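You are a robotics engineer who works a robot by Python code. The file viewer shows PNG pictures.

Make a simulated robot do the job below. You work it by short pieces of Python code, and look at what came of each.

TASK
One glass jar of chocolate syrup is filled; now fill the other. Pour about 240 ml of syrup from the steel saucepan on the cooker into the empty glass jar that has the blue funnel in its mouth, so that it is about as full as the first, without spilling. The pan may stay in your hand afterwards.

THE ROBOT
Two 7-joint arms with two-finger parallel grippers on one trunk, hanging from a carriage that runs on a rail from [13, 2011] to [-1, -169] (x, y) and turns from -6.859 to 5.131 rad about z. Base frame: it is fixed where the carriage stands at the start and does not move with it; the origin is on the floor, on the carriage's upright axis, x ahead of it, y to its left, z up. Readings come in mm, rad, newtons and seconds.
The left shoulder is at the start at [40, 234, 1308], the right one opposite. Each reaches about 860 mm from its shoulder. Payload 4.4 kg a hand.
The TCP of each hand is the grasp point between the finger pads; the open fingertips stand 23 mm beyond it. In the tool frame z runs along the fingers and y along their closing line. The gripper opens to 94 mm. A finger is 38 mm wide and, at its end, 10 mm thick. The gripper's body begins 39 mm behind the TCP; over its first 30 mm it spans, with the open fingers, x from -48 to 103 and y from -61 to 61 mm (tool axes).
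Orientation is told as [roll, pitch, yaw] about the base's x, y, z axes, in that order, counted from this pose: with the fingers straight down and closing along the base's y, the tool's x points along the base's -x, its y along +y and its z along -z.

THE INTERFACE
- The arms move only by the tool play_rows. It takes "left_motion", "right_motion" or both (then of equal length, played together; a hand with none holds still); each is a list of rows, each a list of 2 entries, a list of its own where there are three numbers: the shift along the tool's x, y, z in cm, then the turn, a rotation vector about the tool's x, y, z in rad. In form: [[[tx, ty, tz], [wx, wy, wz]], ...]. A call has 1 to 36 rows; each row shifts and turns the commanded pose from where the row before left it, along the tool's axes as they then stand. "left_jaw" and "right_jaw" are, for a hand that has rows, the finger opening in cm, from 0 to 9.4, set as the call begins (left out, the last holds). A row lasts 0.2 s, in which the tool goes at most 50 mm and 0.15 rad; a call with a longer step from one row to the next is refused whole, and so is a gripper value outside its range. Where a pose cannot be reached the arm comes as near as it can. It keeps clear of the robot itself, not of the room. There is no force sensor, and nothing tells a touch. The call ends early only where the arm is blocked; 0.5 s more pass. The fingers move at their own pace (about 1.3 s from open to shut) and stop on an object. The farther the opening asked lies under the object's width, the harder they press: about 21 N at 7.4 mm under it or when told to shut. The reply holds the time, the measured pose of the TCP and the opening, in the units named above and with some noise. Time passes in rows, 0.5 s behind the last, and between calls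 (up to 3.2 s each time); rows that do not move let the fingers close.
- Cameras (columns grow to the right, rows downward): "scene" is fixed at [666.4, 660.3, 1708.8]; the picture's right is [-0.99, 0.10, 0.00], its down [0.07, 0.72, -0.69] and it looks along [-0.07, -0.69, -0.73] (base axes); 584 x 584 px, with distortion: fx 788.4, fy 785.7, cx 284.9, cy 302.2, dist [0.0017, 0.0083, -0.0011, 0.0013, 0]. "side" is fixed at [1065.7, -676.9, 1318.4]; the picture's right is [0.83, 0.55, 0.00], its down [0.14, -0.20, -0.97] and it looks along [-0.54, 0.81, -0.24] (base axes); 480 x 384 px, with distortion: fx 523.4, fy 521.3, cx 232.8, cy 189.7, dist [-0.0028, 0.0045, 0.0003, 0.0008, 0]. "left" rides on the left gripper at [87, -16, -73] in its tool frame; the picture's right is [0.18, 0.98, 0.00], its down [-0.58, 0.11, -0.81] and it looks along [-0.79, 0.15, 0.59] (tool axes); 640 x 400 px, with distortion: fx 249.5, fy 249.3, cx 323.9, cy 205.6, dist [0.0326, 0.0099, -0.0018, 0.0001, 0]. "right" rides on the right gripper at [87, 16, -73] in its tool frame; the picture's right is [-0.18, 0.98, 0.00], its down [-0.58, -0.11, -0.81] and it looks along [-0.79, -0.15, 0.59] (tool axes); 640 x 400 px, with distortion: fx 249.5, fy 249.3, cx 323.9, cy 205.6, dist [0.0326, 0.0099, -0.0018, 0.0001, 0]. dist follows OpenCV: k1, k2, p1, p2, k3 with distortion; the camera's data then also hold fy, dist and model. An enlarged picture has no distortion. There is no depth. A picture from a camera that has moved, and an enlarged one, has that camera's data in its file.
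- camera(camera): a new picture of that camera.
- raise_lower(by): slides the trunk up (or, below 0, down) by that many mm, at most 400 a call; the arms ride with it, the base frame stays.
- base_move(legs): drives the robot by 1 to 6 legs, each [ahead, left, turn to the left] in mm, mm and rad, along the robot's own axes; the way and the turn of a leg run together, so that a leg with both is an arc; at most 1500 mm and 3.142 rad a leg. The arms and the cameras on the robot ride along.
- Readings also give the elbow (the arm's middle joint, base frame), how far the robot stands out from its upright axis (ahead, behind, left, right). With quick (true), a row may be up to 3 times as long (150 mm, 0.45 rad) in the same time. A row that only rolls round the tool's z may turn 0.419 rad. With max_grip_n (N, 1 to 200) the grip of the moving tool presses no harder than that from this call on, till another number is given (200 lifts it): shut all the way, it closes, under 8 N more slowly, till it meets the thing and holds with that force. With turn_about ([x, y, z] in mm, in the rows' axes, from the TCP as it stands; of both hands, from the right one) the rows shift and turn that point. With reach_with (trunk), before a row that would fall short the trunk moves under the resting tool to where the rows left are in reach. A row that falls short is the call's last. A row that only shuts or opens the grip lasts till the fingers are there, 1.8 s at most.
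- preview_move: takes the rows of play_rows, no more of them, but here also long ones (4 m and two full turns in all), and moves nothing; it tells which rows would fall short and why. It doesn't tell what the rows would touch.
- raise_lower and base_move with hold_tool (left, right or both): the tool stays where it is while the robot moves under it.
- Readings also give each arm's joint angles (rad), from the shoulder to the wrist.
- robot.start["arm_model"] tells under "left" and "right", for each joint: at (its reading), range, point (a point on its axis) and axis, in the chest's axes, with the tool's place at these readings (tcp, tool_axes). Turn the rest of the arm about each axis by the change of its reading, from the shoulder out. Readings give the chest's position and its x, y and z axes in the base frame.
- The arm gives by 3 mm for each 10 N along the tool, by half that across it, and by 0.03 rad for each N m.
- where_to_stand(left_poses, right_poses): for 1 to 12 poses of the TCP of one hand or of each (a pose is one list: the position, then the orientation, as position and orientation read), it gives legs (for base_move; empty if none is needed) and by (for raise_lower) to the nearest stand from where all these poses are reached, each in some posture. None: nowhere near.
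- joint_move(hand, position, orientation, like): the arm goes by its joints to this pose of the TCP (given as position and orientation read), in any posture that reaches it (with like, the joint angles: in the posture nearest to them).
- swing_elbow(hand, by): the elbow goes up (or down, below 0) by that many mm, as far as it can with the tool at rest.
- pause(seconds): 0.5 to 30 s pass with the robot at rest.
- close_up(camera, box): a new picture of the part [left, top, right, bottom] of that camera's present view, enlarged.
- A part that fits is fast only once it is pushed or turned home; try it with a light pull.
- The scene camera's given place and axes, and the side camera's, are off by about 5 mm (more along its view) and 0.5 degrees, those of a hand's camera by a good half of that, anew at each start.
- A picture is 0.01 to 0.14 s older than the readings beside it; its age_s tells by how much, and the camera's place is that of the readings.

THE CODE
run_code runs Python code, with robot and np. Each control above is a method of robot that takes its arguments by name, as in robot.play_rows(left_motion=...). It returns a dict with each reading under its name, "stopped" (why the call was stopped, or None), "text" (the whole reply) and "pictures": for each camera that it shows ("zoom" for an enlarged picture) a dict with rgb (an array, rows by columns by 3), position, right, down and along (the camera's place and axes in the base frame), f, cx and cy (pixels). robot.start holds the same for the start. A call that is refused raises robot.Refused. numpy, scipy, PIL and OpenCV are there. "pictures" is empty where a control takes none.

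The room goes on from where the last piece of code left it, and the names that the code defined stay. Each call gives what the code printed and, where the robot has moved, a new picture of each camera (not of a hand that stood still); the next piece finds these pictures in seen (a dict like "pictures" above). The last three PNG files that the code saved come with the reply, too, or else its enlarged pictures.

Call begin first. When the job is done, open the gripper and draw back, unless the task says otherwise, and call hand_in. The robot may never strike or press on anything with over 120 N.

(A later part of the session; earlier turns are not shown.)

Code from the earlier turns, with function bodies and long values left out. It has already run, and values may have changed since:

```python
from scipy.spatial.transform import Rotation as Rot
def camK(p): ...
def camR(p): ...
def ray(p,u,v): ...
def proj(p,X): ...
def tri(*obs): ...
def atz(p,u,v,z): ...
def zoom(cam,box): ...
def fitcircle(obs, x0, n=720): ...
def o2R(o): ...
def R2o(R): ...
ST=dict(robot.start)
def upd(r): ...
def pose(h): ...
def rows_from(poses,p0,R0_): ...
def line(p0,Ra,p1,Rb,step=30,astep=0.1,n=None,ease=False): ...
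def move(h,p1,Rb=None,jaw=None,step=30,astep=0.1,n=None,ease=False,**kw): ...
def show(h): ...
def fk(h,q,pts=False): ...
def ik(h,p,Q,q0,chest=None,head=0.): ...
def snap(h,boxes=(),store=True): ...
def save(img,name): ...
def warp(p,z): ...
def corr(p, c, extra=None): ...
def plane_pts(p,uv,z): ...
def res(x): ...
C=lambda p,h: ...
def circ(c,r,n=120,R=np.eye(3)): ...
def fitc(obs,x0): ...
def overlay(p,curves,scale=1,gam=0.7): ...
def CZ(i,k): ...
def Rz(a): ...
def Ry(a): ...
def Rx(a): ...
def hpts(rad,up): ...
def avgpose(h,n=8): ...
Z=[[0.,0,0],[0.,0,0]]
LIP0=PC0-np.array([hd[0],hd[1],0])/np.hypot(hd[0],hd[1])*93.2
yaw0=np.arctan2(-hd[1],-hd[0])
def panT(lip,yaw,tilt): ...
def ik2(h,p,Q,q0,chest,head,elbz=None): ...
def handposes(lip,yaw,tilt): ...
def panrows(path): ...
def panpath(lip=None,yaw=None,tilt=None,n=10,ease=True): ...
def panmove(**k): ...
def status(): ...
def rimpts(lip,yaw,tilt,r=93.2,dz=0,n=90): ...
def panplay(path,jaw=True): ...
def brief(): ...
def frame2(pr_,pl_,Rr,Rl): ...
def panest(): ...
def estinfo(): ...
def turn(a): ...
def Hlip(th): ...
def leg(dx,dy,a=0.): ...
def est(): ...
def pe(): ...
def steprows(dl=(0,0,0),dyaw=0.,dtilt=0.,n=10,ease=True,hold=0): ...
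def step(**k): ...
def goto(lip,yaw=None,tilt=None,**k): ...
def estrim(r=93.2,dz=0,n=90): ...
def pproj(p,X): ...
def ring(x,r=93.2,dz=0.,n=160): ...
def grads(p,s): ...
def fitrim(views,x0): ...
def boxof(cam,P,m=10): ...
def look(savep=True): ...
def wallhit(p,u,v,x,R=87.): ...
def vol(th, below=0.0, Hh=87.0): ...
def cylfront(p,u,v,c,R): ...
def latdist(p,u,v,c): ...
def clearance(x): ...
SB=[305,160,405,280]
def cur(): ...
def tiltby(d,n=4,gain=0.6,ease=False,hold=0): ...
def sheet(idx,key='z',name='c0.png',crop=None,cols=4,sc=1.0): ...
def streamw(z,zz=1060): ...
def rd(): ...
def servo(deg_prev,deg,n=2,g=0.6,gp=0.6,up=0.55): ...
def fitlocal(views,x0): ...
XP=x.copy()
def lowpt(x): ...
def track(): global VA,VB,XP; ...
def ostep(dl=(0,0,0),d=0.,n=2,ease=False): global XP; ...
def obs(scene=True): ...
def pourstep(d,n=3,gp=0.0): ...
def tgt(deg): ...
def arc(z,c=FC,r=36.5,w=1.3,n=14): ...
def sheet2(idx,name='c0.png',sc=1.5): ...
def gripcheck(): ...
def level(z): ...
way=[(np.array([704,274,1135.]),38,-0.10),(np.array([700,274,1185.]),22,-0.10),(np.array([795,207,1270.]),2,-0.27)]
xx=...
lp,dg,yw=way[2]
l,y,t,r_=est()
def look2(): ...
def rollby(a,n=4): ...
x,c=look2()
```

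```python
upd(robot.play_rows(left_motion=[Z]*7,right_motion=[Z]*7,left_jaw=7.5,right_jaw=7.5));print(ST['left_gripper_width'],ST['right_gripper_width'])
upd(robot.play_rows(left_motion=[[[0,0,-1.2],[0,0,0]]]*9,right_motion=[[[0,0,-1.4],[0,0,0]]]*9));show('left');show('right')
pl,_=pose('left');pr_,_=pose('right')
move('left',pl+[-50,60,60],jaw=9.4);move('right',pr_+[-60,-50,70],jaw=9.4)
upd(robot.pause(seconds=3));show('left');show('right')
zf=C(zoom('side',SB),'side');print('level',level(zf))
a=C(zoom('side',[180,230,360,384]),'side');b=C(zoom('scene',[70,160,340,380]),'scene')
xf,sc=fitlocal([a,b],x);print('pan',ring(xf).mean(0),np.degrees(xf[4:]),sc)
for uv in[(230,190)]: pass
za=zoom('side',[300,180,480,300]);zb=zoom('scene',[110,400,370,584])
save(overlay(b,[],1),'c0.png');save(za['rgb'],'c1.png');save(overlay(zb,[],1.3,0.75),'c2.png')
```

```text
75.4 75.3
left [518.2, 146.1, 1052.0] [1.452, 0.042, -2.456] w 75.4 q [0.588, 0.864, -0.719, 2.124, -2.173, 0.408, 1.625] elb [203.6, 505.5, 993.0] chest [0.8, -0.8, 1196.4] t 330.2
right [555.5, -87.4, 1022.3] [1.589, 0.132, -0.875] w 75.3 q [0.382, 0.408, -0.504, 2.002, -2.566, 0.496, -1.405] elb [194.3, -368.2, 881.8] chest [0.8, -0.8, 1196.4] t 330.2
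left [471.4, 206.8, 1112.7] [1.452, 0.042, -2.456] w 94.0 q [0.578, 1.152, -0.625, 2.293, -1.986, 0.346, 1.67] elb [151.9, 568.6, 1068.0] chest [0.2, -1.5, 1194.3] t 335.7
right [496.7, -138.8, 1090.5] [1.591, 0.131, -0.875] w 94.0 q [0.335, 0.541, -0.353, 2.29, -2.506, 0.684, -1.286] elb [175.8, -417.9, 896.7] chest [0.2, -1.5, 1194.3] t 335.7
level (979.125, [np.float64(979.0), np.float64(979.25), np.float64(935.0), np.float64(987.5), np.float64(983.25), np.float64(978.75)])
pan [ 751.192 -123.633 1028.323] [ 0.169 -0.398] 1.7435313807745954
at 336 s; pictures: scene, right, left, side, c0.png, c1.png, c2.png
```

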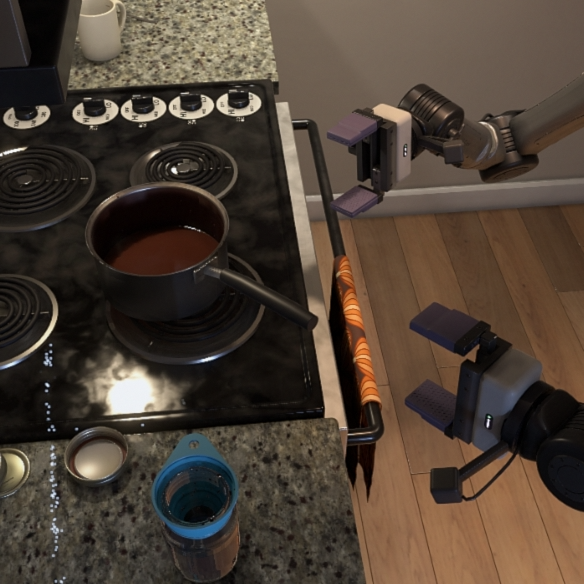

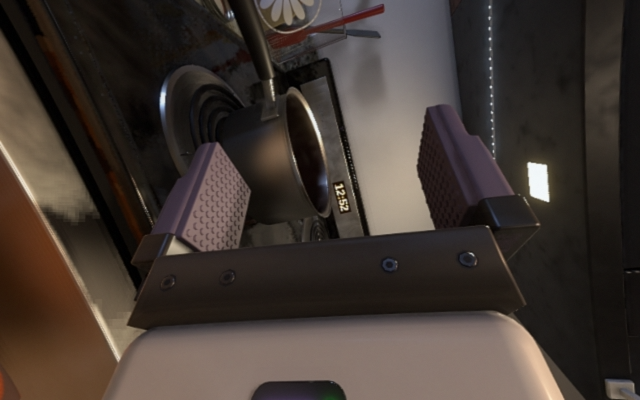

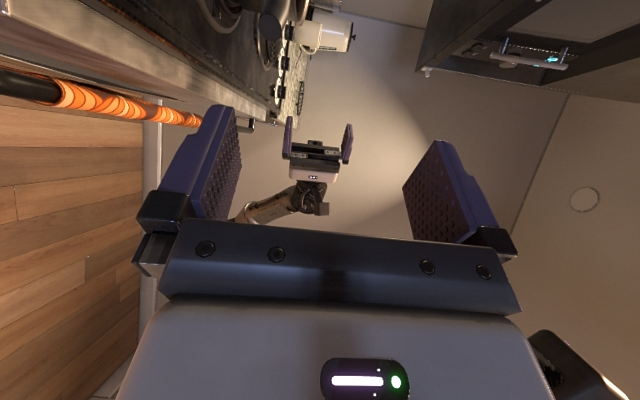

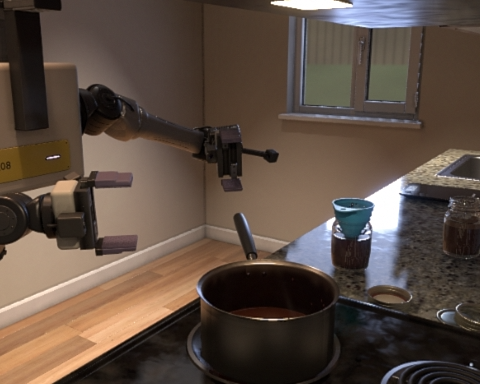

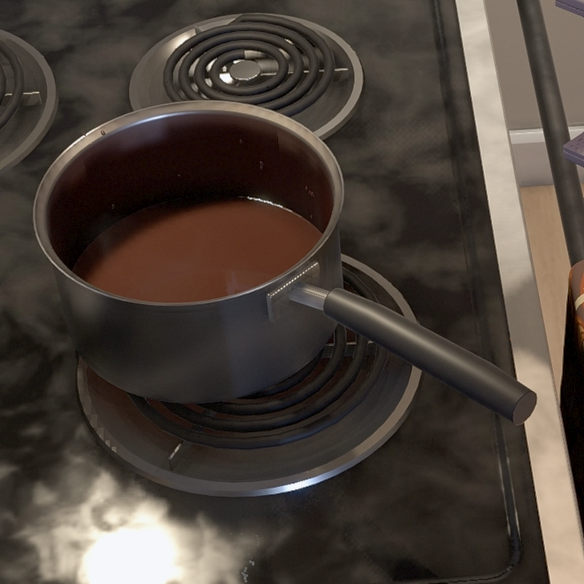

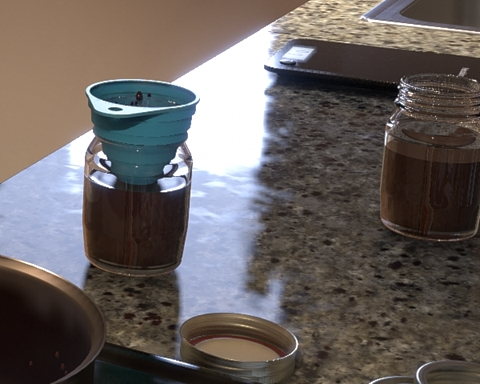

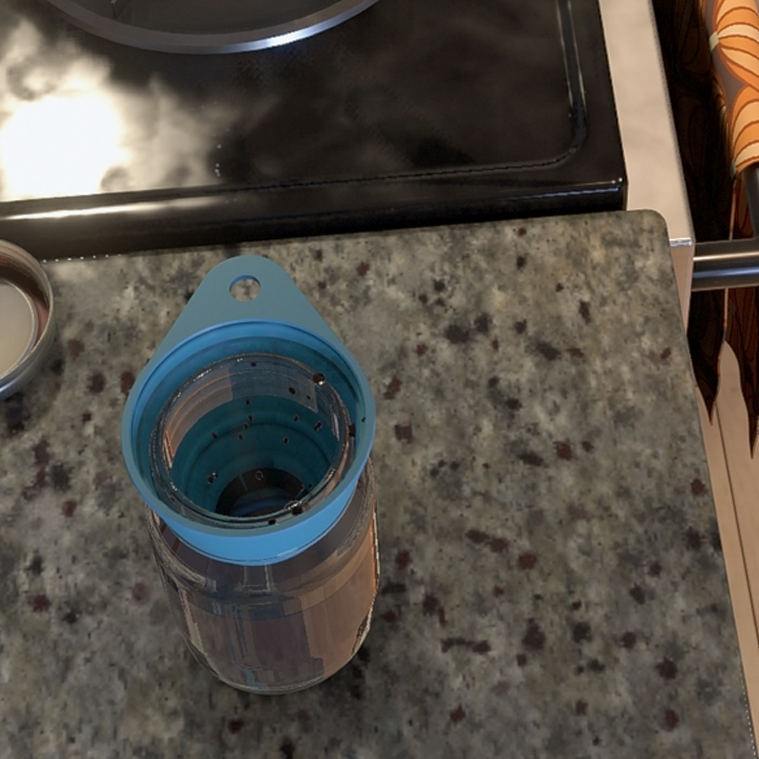

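Request:
hand_in()

```text
Handed in.
```

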